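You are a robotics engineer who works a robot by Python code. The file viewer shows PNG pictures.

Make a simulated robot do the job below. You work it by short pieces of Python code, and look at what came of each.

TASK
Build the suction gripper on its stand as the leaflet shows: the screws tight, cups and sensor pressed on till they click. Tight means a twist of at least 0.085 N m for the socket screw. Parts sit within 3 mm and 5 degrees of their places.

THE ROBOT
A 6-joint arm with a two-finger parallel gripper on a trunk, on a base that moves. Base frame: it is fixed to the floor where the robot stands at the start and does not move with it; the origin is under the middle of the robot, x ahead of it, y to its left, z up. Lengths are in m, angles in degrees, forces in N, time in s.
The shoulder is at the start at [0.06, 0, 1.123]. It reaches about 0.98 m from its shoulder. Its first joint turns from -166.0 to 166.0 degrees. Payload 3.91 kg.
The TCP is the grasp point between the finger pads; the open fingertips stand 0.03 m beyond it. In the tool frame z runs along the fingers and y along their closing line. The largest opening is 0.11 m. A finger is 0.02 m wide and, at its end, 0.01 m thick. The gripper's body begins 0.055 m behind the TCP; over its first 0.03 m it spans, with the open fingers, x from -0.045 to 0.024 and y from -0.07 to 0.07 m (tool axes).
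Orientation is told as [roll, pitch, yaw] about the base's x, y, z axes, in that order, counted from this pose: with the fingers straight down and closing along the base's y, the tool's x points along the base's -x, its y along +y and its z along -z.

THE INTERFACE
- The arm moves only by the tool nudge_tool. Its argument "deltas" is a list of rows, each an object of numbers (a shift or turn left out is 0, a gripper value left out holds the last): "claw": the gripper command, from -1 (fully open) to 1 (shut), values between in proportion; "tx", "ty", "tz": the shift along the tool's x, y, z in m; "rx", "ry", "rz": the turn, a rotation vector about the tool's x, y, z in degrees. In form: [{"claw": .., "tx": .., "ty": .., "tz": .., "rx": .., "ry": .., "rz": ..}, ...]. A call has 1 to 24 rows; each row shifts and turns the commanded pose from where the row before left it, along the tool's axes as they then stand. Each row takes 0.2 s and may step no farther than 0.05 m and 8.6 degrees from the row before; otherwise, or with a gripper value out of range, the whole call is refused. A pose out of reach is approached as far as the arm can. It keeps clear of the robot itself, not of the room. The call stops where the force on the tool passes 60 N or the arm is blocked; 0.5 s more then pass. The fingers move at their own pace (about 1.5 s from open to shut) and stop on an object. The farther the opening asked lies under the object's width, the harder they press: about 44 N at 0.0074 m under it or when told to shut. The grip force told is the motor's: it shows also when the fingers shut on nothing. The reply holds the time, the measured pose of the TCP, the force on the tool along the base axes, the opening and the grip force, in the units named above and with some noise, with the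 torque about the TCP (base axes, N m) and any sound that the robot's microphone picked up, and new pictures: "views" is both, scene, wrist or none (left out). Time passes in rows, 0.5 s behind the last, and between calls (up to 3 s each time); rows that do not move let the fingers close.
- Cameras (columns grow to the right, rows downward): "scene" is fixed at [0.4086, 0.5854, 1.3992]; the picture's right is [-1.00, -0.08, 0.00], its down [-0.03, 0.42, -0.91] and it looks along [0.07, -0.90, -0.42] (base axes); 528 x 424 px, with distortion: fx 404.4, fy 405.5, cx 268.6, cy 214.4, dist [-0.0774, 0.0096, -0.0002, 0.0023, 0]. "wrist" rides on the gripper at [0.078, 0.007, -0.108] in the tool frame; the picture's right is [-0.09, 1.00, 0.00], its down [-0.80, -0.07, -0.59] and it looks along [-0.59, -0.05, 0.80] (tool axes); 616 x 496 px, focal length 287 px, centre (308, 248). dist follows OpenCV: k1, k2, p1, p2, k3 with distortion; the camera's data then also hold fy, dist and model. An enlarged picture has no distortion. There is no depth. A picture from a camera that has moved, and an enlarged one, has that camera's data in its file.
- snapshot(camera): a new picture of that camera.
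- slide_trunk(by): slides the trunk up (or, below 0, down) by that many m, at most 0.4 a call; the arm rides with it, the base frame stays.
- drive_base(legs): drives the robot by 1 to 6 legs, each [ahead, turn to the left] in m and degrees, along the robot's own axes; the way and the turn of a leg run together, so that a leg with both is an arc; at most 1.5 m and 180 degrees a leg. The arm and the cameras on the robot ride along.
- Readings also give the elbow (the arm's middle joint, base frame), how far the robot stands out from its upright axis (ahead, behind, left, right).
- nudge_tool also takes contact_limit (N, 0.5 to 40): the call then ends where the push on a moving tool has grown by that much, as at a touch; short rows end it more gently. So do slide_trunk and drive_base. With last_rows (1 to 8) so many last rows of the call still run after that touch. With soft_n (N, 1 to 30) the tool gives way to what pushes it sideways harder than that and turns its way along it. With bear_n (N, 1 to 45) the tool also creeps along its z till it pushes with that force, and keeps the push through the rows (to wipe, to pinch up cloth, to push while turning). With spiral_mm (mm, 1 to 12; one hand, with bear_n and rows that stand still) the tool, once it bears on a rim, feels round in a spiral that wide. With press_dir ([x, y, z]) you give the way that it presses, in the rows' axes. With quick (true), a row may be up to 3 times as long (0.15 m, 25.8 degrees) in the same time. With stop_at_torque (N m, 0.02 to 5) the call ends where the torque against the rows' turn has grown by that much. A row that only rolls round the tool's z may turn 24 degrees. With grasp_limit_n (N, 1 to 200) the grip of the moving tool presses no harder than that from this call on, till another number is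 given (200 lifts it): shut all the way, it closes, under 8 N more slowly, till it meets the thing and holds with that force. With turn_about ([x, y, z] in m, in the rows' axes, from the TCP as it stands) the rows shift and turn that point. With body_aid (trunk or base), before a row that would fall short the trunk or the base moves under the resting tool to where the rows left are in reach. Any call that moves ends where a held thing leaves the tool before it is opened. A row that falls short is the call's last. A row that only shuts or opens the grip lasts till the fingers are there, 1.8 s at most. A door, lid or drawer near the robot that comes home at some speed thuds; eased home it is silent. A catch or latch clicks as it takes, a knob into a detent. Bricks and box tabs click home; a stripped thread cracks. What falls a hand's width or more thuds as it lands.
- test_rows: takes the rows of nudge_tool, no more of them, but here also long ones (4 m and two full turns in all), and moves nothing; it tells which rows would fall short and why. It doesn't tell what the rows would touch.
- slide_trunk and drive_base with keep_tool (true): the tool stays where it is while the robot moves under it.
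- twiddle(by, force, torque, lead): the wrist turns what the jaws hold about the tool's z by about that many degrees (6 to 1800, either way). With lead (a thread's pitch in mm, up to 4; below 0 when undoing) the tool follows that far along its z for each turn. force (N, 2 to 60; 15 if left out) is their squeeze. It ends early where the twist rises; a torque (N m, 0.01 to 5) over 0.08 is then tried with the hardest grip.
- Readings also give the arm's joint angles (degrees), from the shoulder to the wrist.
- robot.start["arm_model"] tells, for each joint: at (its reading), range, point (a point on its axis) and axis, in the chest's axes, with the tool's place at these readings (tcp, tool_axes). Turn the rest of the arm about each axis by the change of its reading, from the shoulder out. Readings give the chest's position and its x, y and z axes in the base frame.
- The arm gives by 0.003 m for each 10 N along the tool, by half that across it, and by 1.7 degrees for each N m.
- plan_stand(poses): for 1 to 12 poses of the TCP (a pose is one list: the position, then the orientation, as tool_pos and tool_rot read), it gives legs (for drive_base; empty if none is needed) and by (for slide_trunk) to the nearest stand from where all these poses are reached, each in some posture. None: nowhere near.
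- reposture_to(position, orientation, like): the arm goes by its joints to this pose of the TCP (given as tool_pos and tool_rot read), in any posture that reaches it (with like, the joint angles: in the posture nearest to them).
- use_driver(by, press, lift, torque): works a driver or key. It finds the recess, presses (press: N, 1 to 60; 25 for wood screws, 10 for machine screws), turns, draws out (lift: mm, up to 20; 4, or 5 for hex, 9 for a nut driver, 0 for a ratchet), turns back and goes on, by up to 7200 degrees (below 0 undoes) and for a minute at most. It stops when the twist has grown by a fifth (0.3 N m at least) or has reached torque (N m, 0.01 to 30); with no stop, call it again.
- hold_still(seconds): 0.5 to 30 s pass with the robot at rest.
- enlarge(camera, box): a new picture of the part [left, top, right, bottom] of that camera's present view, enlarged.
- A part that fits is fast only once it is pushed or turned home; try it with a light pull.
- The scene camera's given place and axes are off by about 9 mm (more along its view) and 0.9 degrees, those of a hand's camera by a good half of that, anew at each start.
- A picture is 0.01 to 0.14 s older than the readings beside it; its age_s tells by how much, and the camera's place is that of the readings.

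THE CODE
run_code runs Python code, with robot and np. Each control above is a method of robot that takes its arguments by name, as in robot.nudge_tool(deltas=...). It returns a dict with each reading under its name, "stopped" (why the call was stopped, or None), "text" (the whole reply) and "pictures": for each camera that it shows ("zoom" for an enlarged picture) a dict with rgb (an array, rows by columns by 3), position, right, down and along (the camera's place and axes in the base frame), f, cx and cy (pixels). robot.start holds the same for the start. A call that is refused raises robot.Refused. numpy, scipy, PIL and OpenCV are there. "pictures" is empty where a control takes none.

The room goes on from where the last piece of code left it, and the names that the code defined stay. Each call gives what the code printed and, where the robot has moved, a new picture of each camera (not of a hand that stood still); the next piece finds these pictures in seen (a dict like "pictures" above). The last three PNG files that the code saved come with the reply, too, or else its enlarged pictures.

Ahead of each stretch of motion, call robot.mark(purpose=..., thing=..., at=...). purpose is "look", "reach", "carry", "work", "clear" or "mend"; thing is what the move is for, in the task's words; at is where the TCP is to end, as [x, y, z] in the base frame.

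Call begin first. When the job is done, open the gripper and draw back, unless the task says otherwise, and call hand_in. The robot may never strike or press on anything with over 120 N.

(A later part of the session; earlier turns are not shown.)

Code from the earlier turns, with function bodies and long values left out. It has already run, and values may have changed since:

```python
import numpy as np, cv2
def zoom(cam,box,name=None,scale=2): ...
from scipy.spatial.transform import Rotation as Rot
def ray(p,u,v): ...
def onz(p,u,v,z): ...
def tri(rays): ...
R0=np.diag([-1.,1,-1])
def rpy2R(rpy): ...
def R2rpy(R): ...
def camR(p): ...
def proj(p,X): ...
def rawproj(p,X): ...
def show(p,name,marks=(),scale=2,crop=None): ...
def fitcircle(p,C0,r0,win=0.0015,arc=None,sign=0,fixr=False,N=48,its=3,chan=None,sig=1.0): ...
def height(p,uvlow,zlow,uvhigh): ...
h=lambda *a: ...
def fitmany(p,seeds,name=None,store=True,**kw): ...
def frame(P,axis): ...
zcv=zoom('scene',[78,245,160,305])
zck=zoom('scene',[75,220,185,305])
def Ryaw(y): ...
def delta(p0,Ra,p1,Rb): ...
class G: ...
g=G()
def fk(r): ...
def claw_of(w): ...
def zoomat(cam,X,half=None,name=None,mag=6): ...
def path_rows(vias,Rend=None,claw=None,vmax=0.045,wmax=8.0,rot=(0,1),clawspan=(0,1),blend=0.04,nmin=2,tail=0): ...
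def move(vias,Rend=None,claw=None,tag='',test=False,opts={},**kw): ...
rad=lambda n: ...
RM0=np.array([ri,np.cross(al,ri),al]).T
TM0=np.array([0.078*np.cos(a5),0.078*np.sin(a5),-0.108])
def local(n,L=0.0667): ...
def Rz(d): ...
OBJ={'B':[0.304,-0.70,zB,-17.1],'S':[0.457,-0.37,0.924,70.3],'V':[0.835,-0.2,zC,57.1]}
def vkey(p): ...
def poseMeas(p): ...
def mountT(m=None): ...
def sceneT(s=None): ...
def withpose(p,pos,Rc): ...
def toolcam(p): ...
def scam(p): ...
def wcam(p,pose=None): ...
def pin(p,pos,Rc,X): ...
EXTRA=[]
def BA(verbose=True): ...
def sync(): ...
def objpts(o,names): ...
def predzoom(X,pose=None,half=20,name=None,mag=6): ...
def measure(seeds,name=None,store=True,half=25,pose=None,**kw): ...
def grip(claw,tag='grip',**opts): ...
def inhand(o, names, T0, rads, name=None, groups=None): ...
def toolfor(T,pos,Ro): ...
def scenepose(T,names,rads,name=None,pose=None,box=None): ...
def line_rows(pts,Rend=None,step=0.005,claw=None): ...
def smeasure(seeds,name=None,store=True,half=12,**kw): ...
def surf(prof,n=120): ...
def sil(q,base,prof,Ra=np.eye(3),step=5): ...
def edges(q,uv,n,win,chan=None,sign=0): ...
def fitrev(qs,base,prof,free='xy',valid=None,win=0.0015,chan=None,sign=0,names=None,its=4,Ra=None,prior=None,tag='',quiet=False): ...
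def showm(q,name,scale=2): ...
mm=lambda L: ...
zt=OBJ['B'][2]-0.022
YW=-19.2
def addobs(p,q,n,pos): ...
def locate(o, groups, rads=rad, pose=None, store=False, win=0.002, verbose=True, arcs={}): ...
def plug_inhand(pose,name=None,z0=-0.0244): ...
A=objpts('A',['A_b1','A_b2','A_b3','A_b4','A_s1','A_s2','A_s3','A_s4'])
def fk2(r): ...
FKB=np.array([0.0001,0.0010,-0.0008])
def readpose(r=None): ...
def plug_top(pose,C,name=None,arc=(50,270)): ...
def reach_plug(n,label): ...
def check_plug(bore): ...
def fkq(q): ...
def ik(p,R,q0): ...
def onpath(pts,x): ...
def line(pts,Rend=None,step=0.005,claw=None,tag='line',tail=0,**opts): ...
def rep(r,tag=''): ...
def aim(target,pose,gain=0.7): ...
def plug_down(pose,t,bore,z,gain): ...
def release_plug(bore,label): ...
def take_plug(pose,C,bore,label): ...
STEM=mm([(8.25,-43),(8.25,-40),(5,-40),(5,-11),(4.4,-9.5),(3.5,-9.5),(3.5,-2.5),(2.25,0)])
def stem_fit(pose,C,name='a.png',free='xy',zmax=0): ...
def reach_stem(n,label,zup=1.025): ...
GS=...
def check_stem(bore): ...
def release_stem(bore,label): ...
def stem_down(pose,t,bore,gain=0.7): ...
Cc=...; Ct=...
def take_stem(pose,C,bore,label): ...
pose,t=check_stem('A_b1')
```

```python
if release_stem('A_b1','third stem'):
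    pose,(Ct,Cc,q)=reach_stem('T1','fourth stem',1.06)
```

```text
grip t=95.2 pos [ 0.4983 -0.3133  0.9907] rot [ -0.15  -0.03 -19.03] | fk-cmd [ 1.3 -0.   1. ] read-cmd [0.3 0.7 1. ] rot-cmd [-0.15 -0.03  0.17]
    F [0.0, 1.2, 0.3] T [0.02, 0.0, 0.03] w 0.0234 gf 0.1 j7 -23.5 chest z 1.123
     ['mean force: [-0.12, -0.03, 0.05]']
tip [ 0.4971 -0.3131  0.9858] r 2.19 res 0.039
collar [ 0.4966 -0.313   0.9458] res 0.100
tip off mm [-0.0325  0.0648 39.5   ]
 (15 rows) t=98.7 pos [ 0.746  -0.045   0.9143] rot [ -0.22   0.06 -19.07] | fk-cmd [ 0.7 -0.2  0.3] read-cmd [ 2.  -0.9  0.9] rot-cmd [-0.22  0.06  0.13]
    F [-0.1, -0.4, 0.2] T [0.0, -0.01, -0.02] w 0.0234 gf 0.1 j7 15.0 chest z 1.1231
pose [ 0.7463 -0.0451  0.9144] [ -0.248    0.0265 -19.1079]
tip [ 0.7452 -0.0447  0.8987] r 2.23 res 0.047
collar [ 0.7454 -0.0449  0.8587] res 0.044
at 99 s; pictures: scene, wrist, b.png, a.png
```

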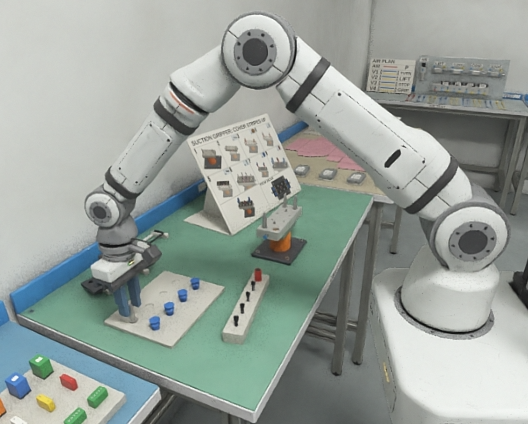

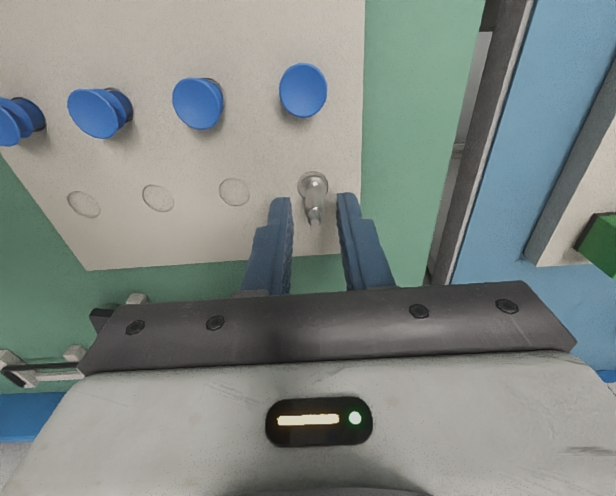

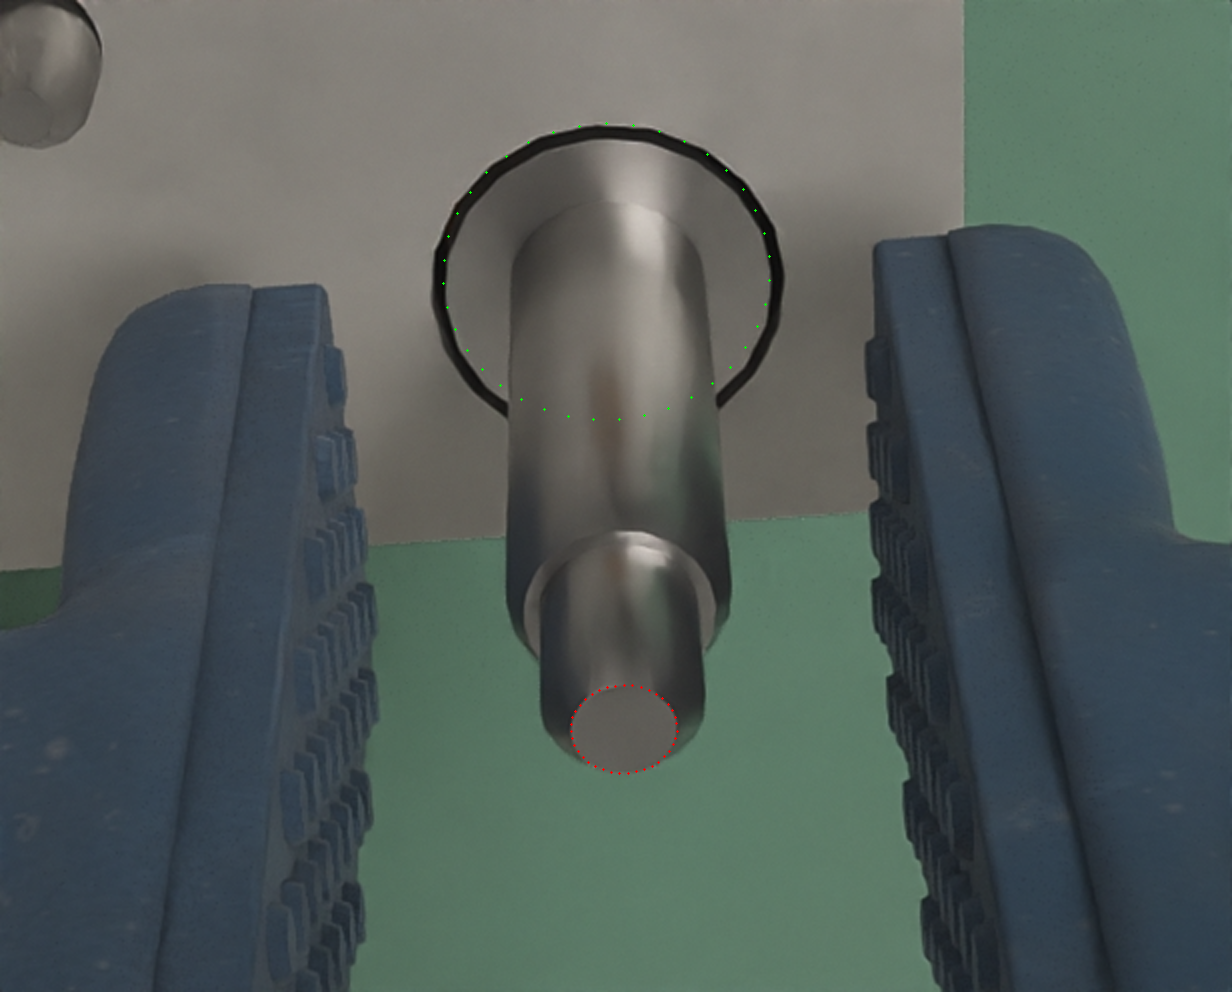

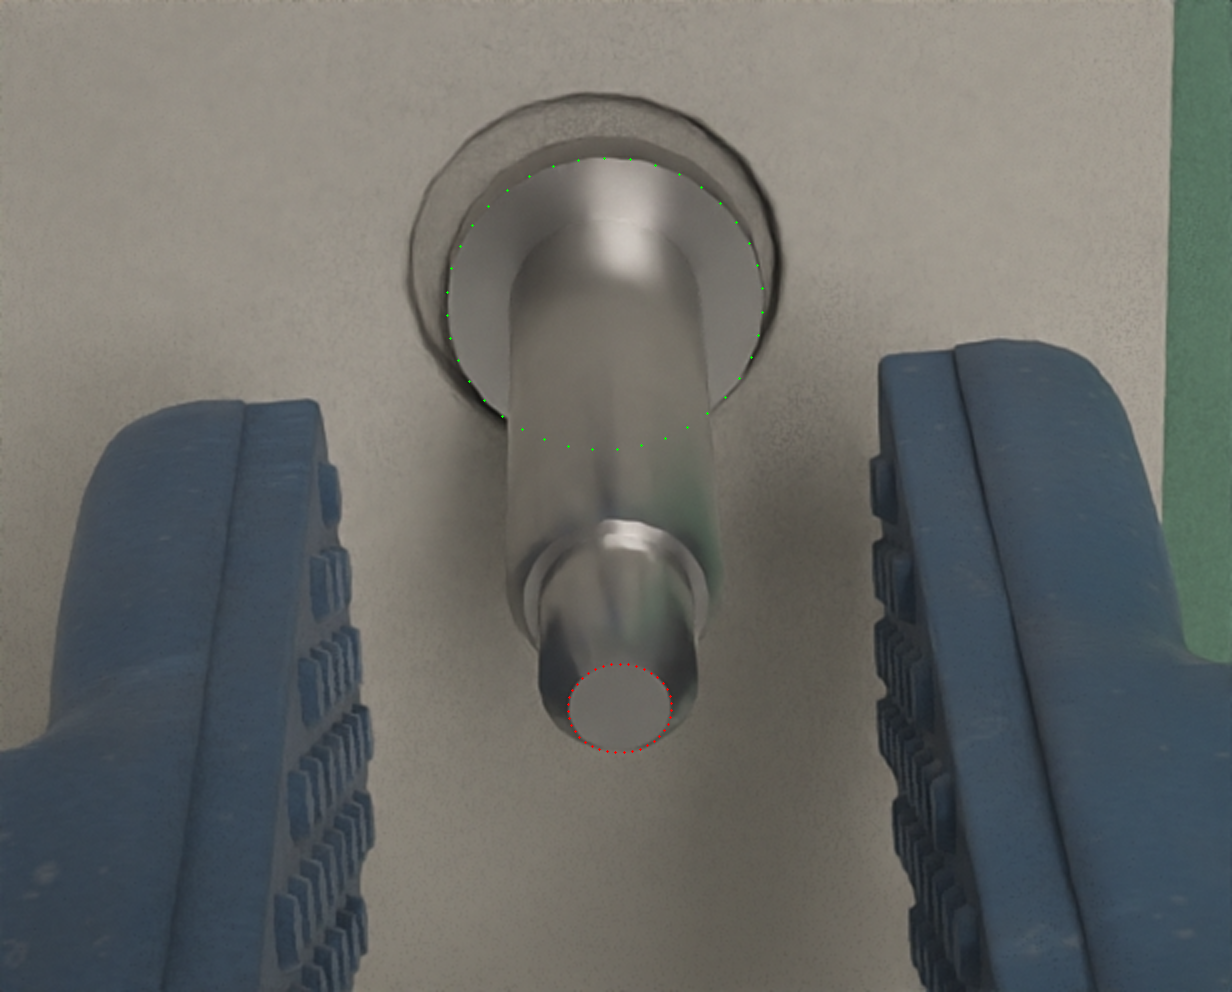

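```python
take_stem(pose,(Ct+Cc)/2,'A_b2','fourth stem')
pose,t=check_stem('A_b2')
```

```text
line (3 rows) t=99.8 pos [ 0.7467 -0.044   0.9045] rot [ -0.2   -0.04 -18.97] | fk-cmd [2.1 0.6 0.8] read-cmd [ 2.1  0.8 -1.1] rot-cmd [-0.2  -0.04  0.23]
    F [0.1, -0.2, 0.2] T [0.03, 0.0, 0.02] w 0.0234 gf 0.0 j7 15.0 chest z 1.1231
grip t=101.2 pos [ 0.7459 -0.0447  0.9043] rot [ -0.02  -0.41 -19.14] | fk-cmd [ 1.3 -0.1  0.6] read-cmd [ 1.8 -0.3 -0.2] rot-cmd [-0.02 -0.41  0.06]
    F [-1.1, 0.4, 2.0] T [-0.01, 0.01, -0.01] w 0.0084 gf 26.4 j7 15.0 chest z 1.1231
     ['mean force: [-0.1, 0.18, 0.15]']
 (15 rows) t=104.7 pos [ 0.469  -0.3024  1.0004] rot [ -0.1   -0.06 -19.12] | fk-cmd [0.2 0.9 0.4] read-cmd [0.6 3.3 0.3] rot-cmd [-0.1  -0.06  0.08]
    F [0.2, 0.2, 0.3] T [0.03, 0.0, -0.02] w 0.0084 gf 26.0 j7 -25.1 chest z 1.1231
located [ 0.4688 -0.3019  1.0005] [ -0.11  -0.06 -19.04] shift [-0.3  -0.28 -0.06] [-0.02  0.01  0.11] n 4 cost 1.4
tip [ 0.4686 -0.302   0.9951] r 2.20 res 0.028
collar [ 0.4689 -0.3021  0.9551] res 0.032
collar top in tool [-0.0744 -0.0879 45.3652] off bore [0.068  1.1454 8.7726]
at 105 s; pictures: scene, wrist, a.png
```

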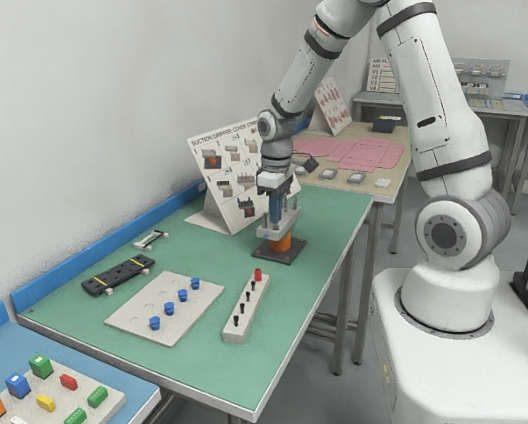

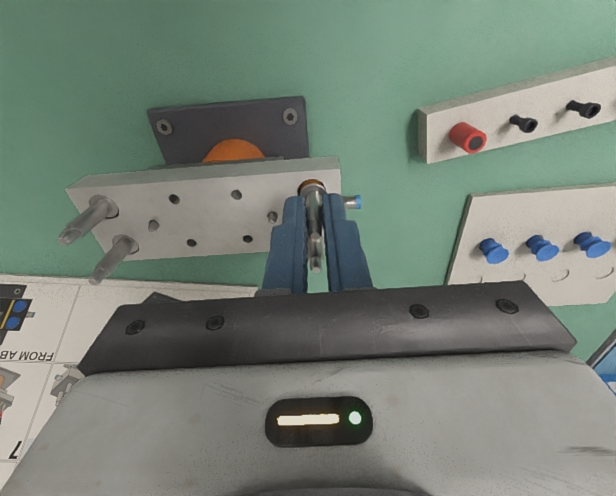

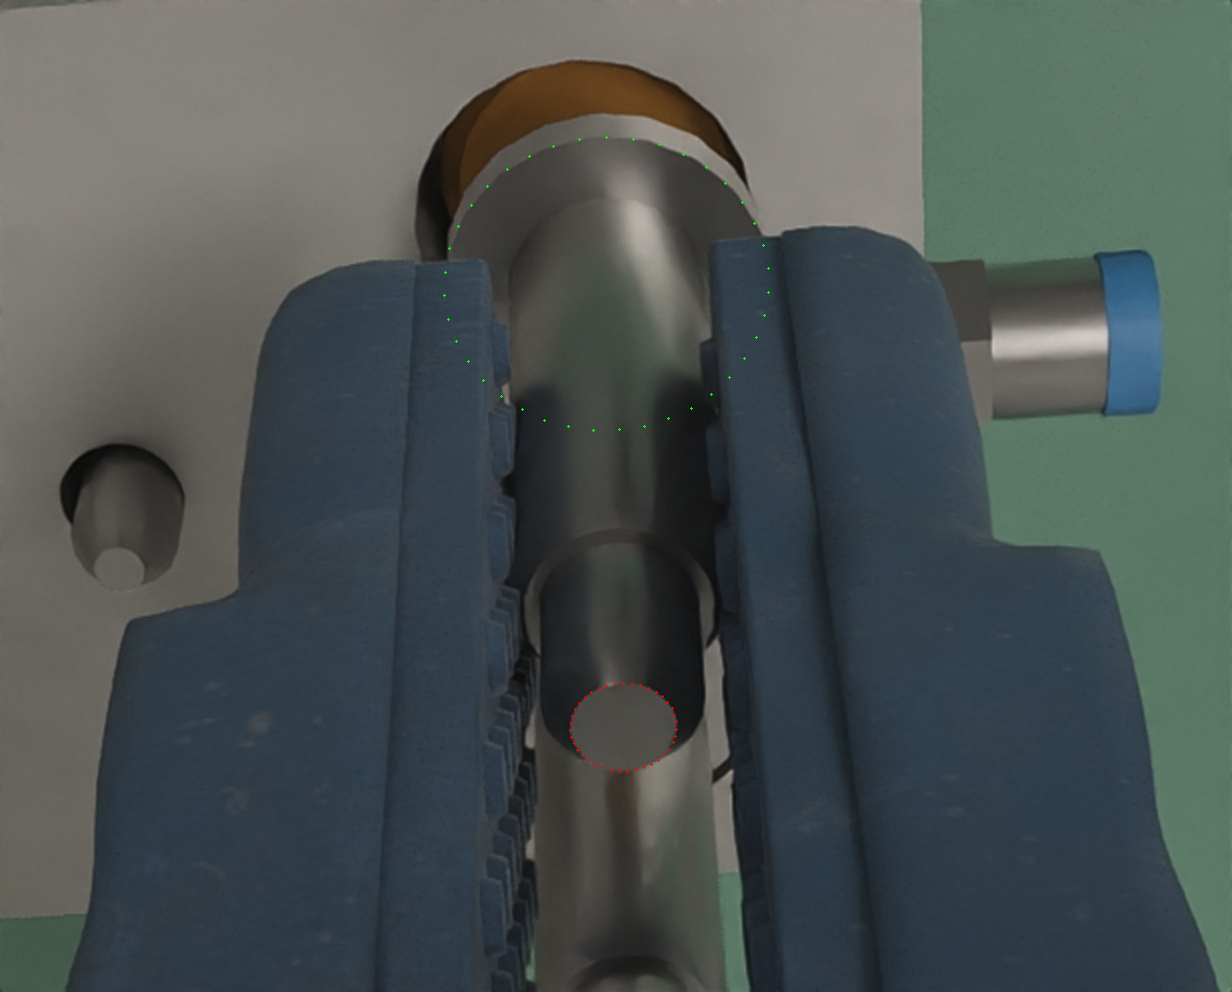

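```python
r=stem_down(pose,t,'A_b2',0.65)
pose,t=check_stem('A_b2')
```

```text
line (5 rows) t=106.5 pos [ 0.4693 -0.3037  0.9909] rot [ -0.1   -0.06 -19.11] | fk-cmd [0.5 0.3 0.7] read-cmd [ 1.   0.7 -0.1] rot-cmd [-0.1  -0.06  0.09]
    F [0.3, -0.1, -0.3] T [0.05, -0.03, -0.03] w 0.0084 gf 26.5 j7 -25.2 chest z 1.123
     ["stopped in row 5: the force on the tool changed by as much as was asked; the commanded pose now lies on the row's line, as far along as the tool got"]
located [ 0.4694 -0.3034  0.9909] [ -0.1   -0.06 -19.03] shift [-0.19  0.26  0.04] [-0.    0.01  0.08] n 4 cost 0.9
tip [ 0.4691 -0.3035  0.9855] r 2.19 res 0.021
collar [ 0.4685 -0.3031  0.9455] res 0.103
collar top in tool [ 1.0053  0.0412 45.3638] off bore [-0.3215  0.1176 -0.8165]
at 107 s; pictures: scene, wrist, a.png
```

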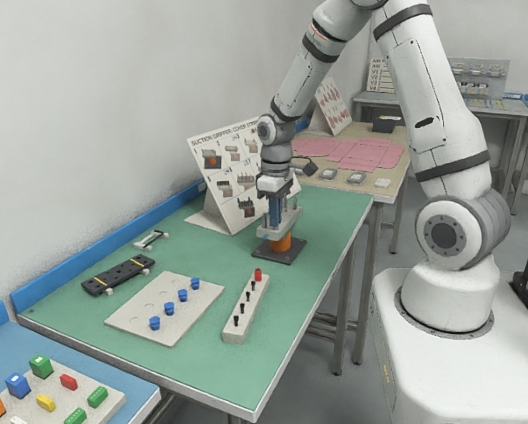

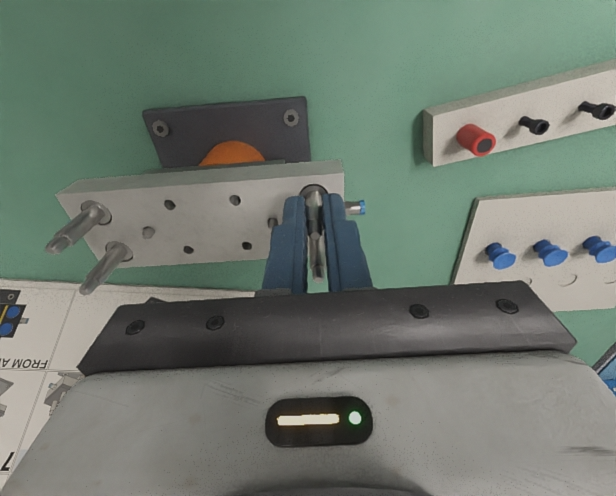

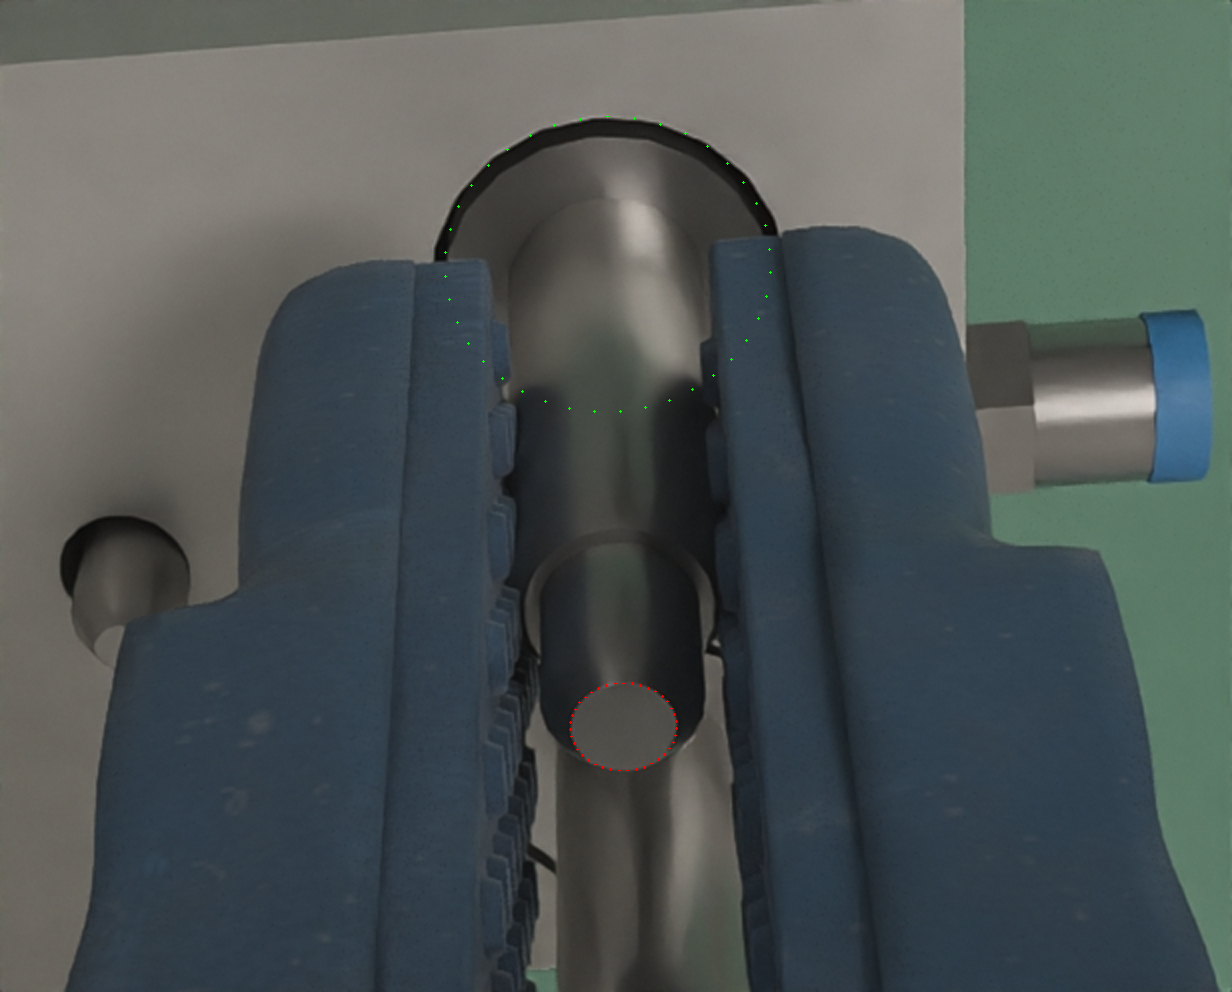

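```python
ok=release_stem('A_b2','fourth stem')
pose=locate('A',GS['A_b2'],store=True)
ps=zoomat('scene',np.array([A[n]+[0,0,0.02] for n in ['A_b1','A_b2','A_b3','A_b4']])-g.sc[:3],half=12);qs=scam(ps)
TIP={}
for n in ['A_b1','A_b2','A_b3','A_b4']:
    C=A[n]+[0,0,0.039]
    p,q=predzoom(np.array([C]),pose=pose)
    best=min((fitcircle(q,C+[dx,dy,0],0.0022,win=0.0008,N=32,fixr=True) for dx in(-.001,0,.001) for dy in(-.001,0,.001)),key=lambda f:f['res'])
    f=fitrev(qs,C,STEM,'xy',valid=lambda X,nn,j:X[:,2]>-0.03,quiet=True)
    TIP[n]=best['C'];print(n,'wrist off',np.round((best['C']-A[n])*1000,2),'res %.3f'%(best['res']*1000),'scene off',np.round((f['pos']-A[n])*1000,2))
showm(qs,'a.png')
qk=scam(zck);ua=np.array([0.943,-0.334,0])
for uv,z in [((0,560),zt),((880,0),zt)]: print('rail foot a',onz(qk,*h(*uv),z)@ua)
P0=onz(qk,*h(440,280),zt)
for uv in [(440,108),(440,85)]: print(height(qk,h(440,280),zt,h(*uv)))
V=OBJ['V'];print('cover a',np.array(V[:3])@ua)
qc=scam(zcv)
print('cover width',np.linalg.norm(onz(qc,*h(40,528),V[2])-onz(qc,*h(212,642),V[2])),'thick',[height(qc,h(219,677),V[2]-d,h(212,642))[1][2]-V[2] for d in(0.007,0.008)])
```

```text
grip t=107.3 pos [ 0.47   -0.3034  0.9909] rot [ -0.14  -0.15 -19.01] | fk-cmd [1.2 0.6 0. ] read-cmd [ 1.1  0.8 -0.9] rot-cmd [-0.14 -0.15  0.19]
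    F [0.2, 0.3, 0.1] T [0.0, 0.01, 0.04] w 0.0237 gf 0.1 j7 -25.2 chest z 1.123
     ['mean force: [-0.16, 0.16, 0.16]']
tip [ 0.469  -0.3034  0.9858] r 2.20 res 0.024
collar [ 0.4683 -0.3031  0.9458] res 0.093
tip off mm [ 0.222  -0.1422 39.5   ]
located [ 0.4694 -0.3034  0.9906] [ -0.12  -0.09 -19.02] shift [-0.67  0.1  -0.14] [-0.    0.02  0.05] n 4 cost 1.0
A_b1 wrist off [ 0.28 -0.12 39.  ] res 0.018 scene off [ 0.48 -0.03 39.  ]
A_b2 wrist off [ 0.52 -0.26 39.  ] res 0.020 scene off [ 0.84 -2.51 39.  ]
A_b3 wrist off [-0.67  0.56 39.  ] res 0.047 scene off [-0.82  2.1  39.  ]
A_b4 wrist off [-0.63  0.17 39.  ] res 0.029 scene off [-0.67  0.83 39.  ]
rail foot a 0.9660580280356081
rail foot a 0.9653396280275683
(array([ 0.902 , -0.3447,  0.8497]), array([ 0.8946, -0.3485,  0.9053]))
(array([ 0.902 , -0.3447,  0.8497]), array([ 0.8936, -0.349 ,  0.9125]))
cover a 0.8596861877187382
cover width 0.057329573513003294 thick [np.float64(0.0005400511974353872), np.float64(-0.00044597313341487865)]
at 107 s; pictures: scene, wrist, b.png, a.png
```

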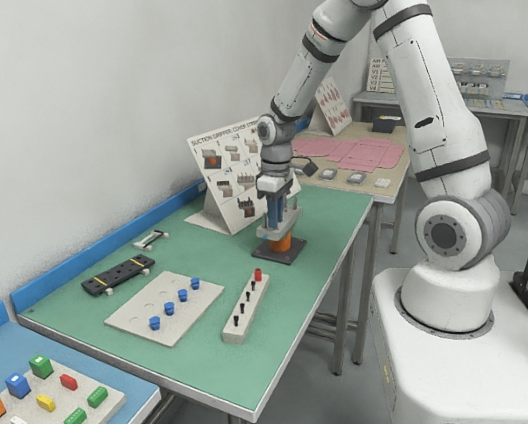

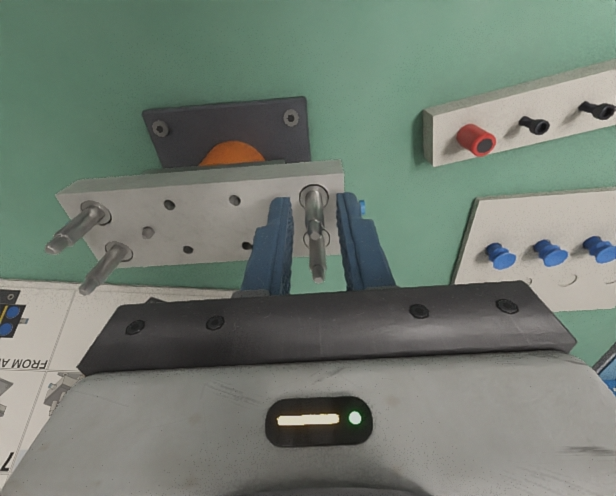

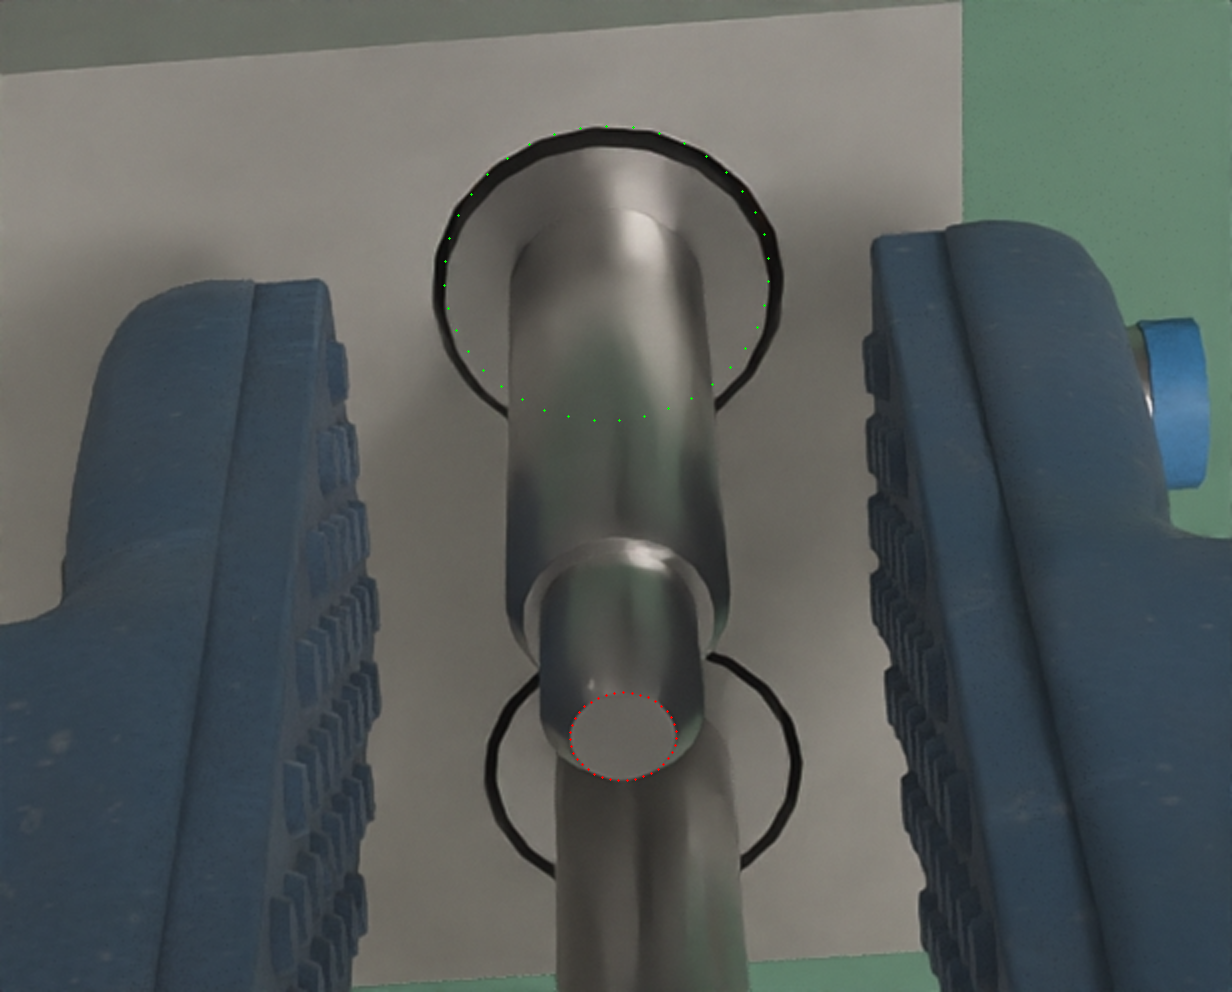

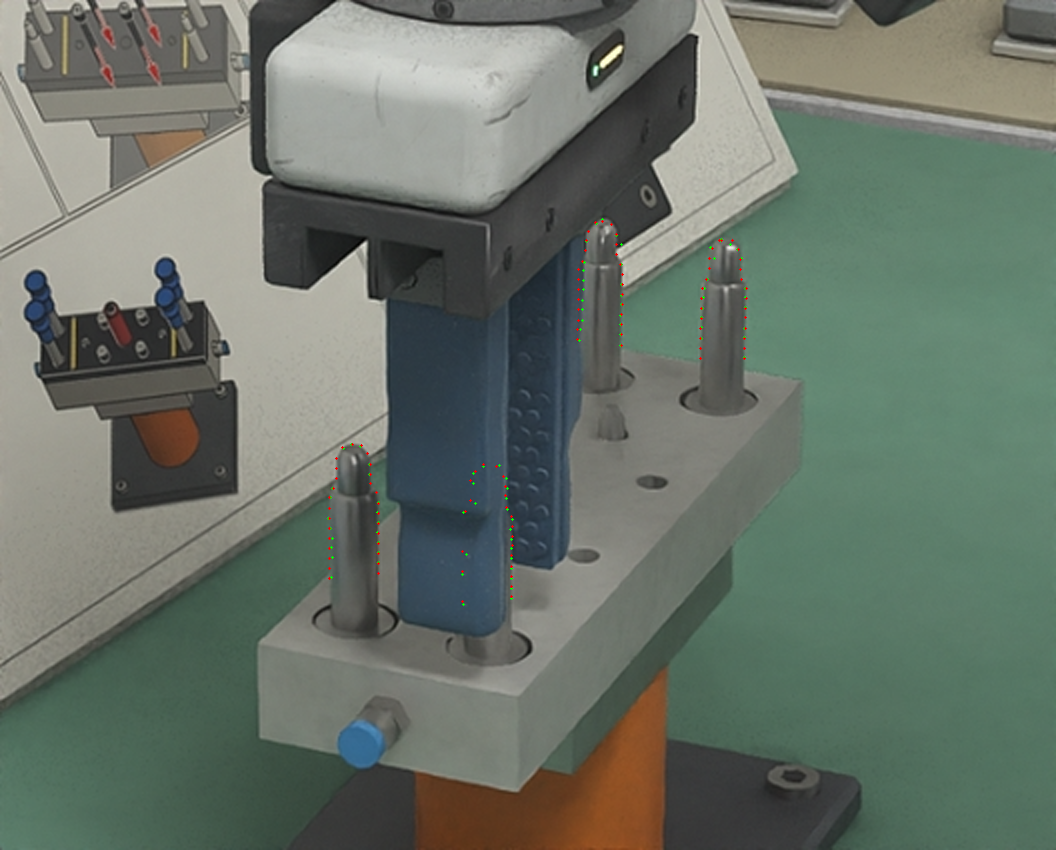

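```python
V=OBJ['V']
robot.mark(purpose='reach',thing='cover',at=[V[0],V[1],0.893])
vias=[[g.p[0],g.p[1],1.06],[V[0],V[1],0.98],[V[0],V[1],0.912]]
move(vias,Ryaw(V[3]),claw_of(0.073),rot=(0.15,0.9),clawspan=(0.2,1),blend=0.035,test=True)
r=move(vias,Ryaw(V[3]),claw_of(0.073),rot=(0.15,0.9),clawspan=(0.2,1),blend=0.035)
radV=lambda n:.0055 if '_b' in n else (.0052 if n.endswith('_c') else .0035)
pose=readpose();print(pose[0],R2rpy(pose[1]))
P=objpts('V',['V_b1','V_b2','V_d1','V_s1','V_s2','V_c','V_s3','V_s4','V_d2'])
o,p=measure({n:(P[n],radV(n)) for n in ['V_b1','V_b2','V_d1']},'a.png',half=24,pose=pose,win=0.003)
o,p=measure({n:(P[n],radV(n)) for n in ['V_s1','V_s2','V_c','V_s3','V_s4','V_d2']},'b.png',half=14,pose=pose,win=0.0025)
```

```text
16 rows every row is in reach
 (16 rows) t=110.9 pos [ 0.8419 -0.203   0.9116] rot [-0.13 -0.21 57.1 ] | fk-cmd [ 1.6 -1.4 -0.4] read-cmd [ 0.8 -1.8  0.7] rot-cmd [-0.13 -0.21 -0.06]
    F [-0.1, 0.2, 0.5] T [0.01, 0.0, 0.0] w 0.0734 gf 0.0 j7 -73.8 chest z 1.1231
[ 0.842  -0.2031  0.912 ] [-0.1474 -0.2268 57.0615]
V_b1 [ 0.816  -0.2646  0.8682] d=11.20 res=0.016
V_b2 [ 0.7906 -0.2482  0.8682] d=11.19 res=0.011
V_d1 [ 0.818  -0.2336  0.8682] d=6.97 res=0.009
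V_s1 [ 0.8433 -0.2259  0.8682] d=7.17 res=0.014
V_s2 [ 0.8146 -0.2074  0.8682] d=7.19 res=0.015
V_c [ 0.8399 -0.1997  0.8682] d=10.58 res=0.015
V_s3 [ 0.8652 -0.1921  0.8682] d=7.16 res=0.013
V_s4 [ 0.8364 -0.1735  0.8682] d=7.15 res=0.012
V_d2 [ 0.8617 -0.1659  0.8682] d=6.94 res=0.018
at 111 s; pictures: scene, wrist, a.png, b.png
```

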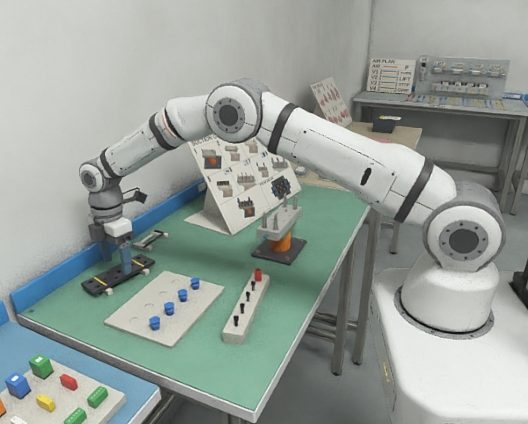

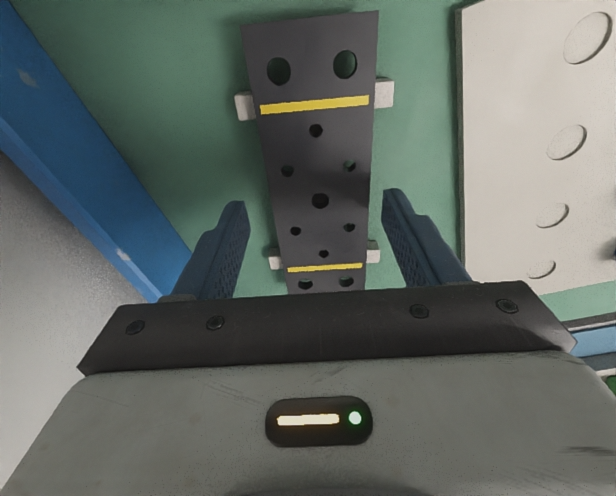

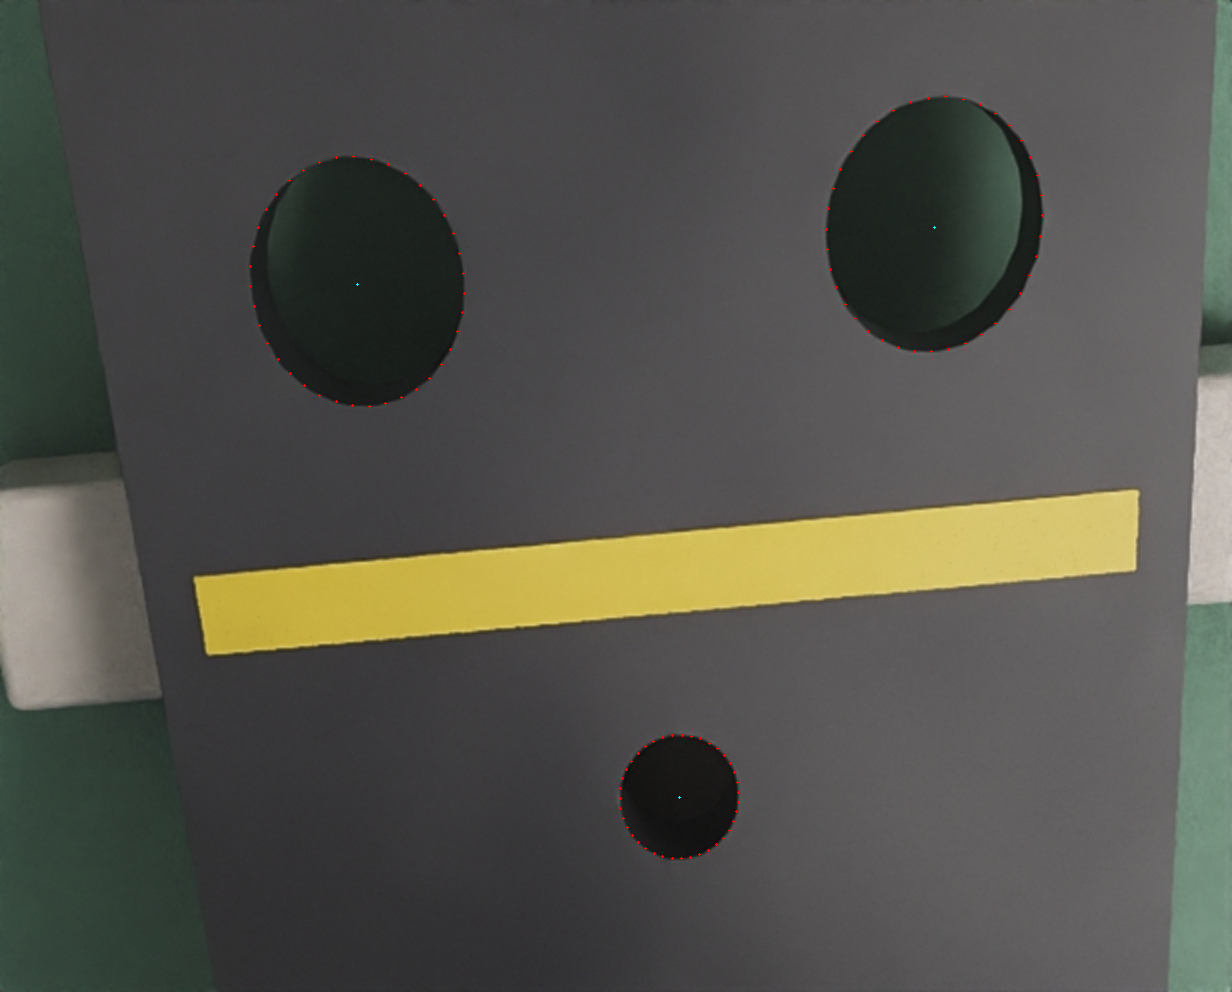

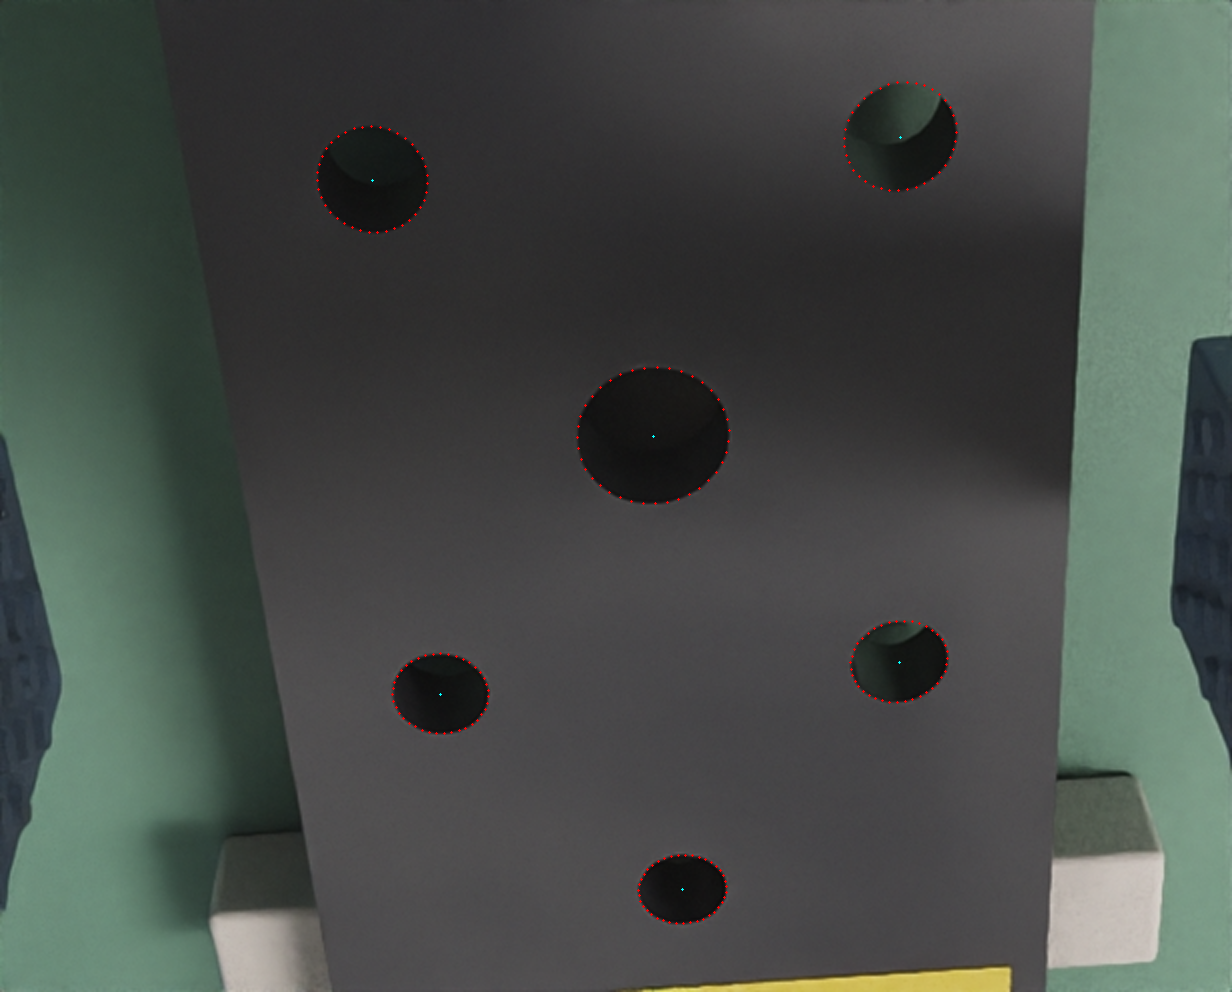

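```python
EXTRA[0]=lambda O,P,V:[(P['F1'][2]-P['F2'][2])/0.0002,(P['F1'][2]-P['F3'][2])/0.0002]
def poseMeas(p):
    r=p['rd'];out=[(np.array(r['tool_pos']),rpy2R(r['tool_rot']),0.0009,0.12)]
    Rc=camR(p);Rt=Rc@RM0.T;out.append((p['position']-Rt@TM0,Rt,0.0009,0.12))
    if r['clock']>2:
        pf,Rf=fk2(r);out.append((pf-FKB,Rf,0.0007,0.08))
    return out
Aold=list(OBJ['A'])
BA()
pose=g.views[g.last['clock']];print(pose[0],R2rpy(pose[1]))
q=wcam(p,pose);P=objpts('V',['V_s2','V_s4'])
for d in [0.007,0.0075,0.008,0.0085]:
    f=fitcircle(q,P['V_s2']-[0,0,d],0.00355,win=0.0004,arc=(10,100),fixr=True);print(d,(f['C']-P['V_s2'])*1000,f['res'])
```

```text
cost 46.6 n 598 mount mm [ 1.3619 -4.2565 -1.939 ] ± [0.3  0.16 0.66] deg [-0.3191  0.3147 -0.0906] ± [0.04 0.05 0.04]
scene mm [ 8.7869 -6.2784  2.2742] deg [-0.0318 -0.0539 -0.0069] L 0.06699 fing [-0.3808  0.4228  0.0253]
B [  0.3054  -0.7064   0.8716 -16.9905] ± [0.4  0.31 0.72]
S [ 0.4615 -0.3709  0.9245 70.4704] ± [0.3  0.32 0.69]
V [ 0.8399 -0.2002  0.8695 57.1296] ± [0.39 0.47 0.7 ]
A [ 0.461  -0.3715  0.9465 70.7531] ± [0.29 0.18 0.68]
wrist rms px 0.11 []
scene rms px 0.14 []
fing rms px 1.45 []
[ 0.8424 -0.203   0.9122] [-0.15   -0.2232 57.0754]
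0.007 [-0.0503 -0.3367 -7.    ] 4.663302929335043e-05
0.0075 [ 0.0115 -0.1371 -7.5   ] 4.143336089155905e-05
0.008 [ 0.0734  0.0625 -8.    ] 4.5384053000608335e-05
0.0085 [ 0.137   0.2613 -8.5   ] 4.20269001244534e-05
at 111 s; pictures: none, as the robot has not moved
```

```python
V=OBJ['V'];FT=0.0311
A=objpts('A',['A_b1','A_b2','A_b3','A_b4','A_s1','A_s2','A_s3','A_s4'])
r=line([aim([V[0],V[1],0.902],pose,0.7),aim([V[0],V[1],0.8932],pose,0.7)],Ryaw(V[3]),contact_limit=4)
pose=locate('V',[['V_b1','V_b2','V_d1'],['V_s1','V_s2','V_c','V_s3','V_s4']],rads=radV)
print('fingertips over cover bottom mm',(pose[0][2]-FT-V[2]+0.008)*1000)
```

```text
line (5 rows) t=112.4 pos [ 0.8394 -0.1997  0.8933] rot [-0.22 -0.23 57.09] | fk-cmd [ 1.  -0.4  0.2] read-cmd [ 1.8 -0.9 -1.3] rot-cmd [-0.22 -0.23 -0.04]
    F [-0.2, 0.1, -0.2] T [-0.03, 0.03, 0.02] w 0.0734 gf 0.1 j7 -73.6 chest z 1.1231
located [ 0.8394 -0.1999  0.893 ] [-0.18 -0.21 57.03] shift [-0.22 -0.25 -0.14] [ 0.    0.01 -0.04] n 8 cost 0.6
fingertips over cover bottom mm 0.36486542798985083
at 112 s; pictures: scene, wrist, 440_zoom.png, 442_zoom.png
```

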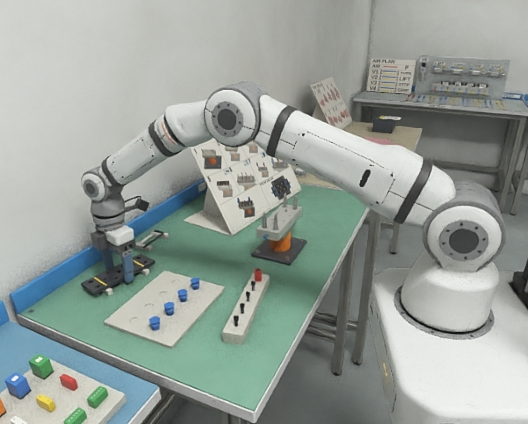

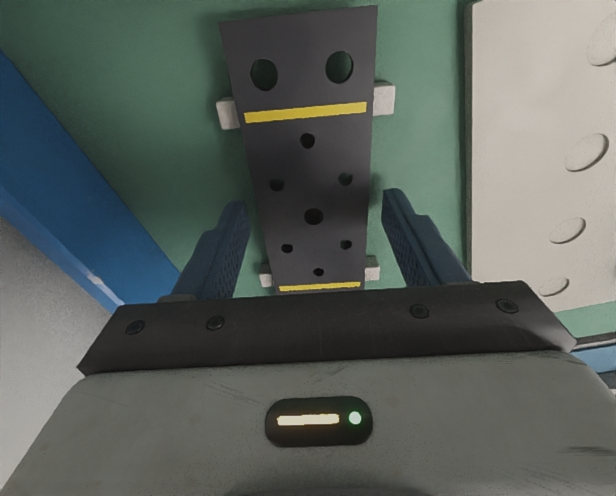

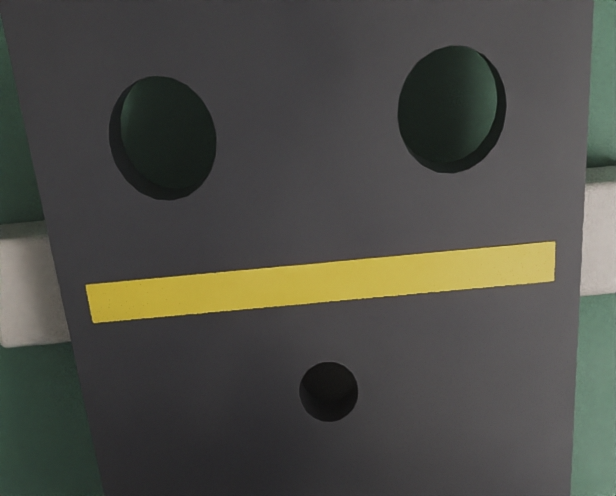

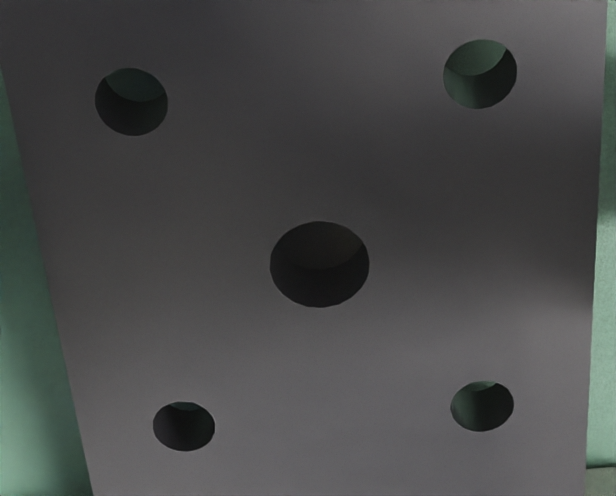

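```python
r=grip(1.0,grasp_limit_n=200)
assert 0.054<r['gripper_width']<0.06
Gc=np.array([OBJ['A'][0]+0.0001,OBJ['A'][1]+0.0003,OBJ['A'][2]+0.008]);Gyaw=70.37
robot.mark(purpose='carry',thing='cover over the stems, stripes up',at=[Gc[0],Gc[1],0.978])
r=move([[g.p[0],g.p[1],0.99],[Gc[0],Gc[1],1.065],[Gc[0],Gc[1],1.022]],Ryaw(Gyaw),rot=(0.15,0.85),blend=0.04)
TV=inhand('V',None,(np.array([0,0,0.0235]),R0.T),radV,groups=[['V_b1','V_b2','V_d1'],['V_s1','V_s2','V_c','V_s3','V_s4']])
a,aR,bp,bR=scenepose(TV,['V_b3','V_b4','V_d2','V_s3','V_s4','V_c','V_s1','V_d1','V_b1'],radV,'a.png')
print('cover',bp,Rot.from_matrix(bR).as_euler('xyz',degrees=True),'goal',Gc,Gyaw)
p,q=predzoom(np.array([TIP['A_b3'],TIP['A_b4']]),pose=(a,aR),half=24,name='b.png')
```

```text
grip t=113.8 pos [ 0.8401 -0.1998  0.8941] rot [-0.33 -0.27 57.1 ] | fk-cmd [ 1.7 -0.5  1. ] read-cmd [ 1.7 -1.  -0.9] rot-cmd [-0.33 -0.27 -0.03]
    F [0.0, -0.7, 1.0] T [0.01, -0.02, -0.01] w 0.0573 gf 43.8 j7 -73.6 chest z 1.1231
     ['mean force: [-0.1, -0.09, 0.63]']
 (15 rows) t=117.2 pos [ 0.4616 -0.372   1.0213] rot [-0.   -0.23 70.08] | fk-cmd [ 0.5 -0.8 -0.7] read-cmd [ 0.7 -1.1 -1.4] rot-cmd [-0.   -0.23 -0.29]
    F [0.4, -0.1, -2.3] T [-0.04, 0.0, -0.02] w 0.0573 gf 43.6 j7 -121.3 chest z 1.1231
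in hand (x fwd,y left,z up) mm [ -0.3448  -0.119  -23.6524] rpy [0.2479 0.0226 0.1099] rms 1.97
read [ 0.4617 -0.3724  1.0212] [-0.0148 -0.2147 70.0798]
V_b3 [ 0.4987 -0.3138  0.9977] d=11.02 res=0.099
V_b4 [ 0.4704 -0.3037  0.9978] d=11.00 res=0.061
V_d2 [ 0.4755 -0.3345  0.9977] d=6.84 res=0.101
V_s3 [ 0.4847 -0.359   0.9975] d=6.91 res=0.111
V_s4 [ 0.4527 -0.3476  0.9977] d=7.18 res=0.152
V_c [ 0.4619 -0.3724  0.9975] d=10.29 res=0.125
V_s1 [ 0.471  -0.3972  0.9974] d=6.77 res=0.145
V_d1 [ 0.4483 -0.4102  0.9974] d=6.60 res=0.196
V_b1 [ 0.4533 -0.4412  0.9972] d=10.87 res=0.161
shift mm [ 0.2011  0.137  -0.1036] deg [-0.1969  0.0356 -0.0045] cost 2.367979915666495
cover [ 0.4619 -0.3726  0.9974] [ 0.1994  0.0053 70.1852] goal [ 0.4611 -0.3712  0.9545] 70.37
at 117 s; pictures: scene, wrist, a.png, b.png
```

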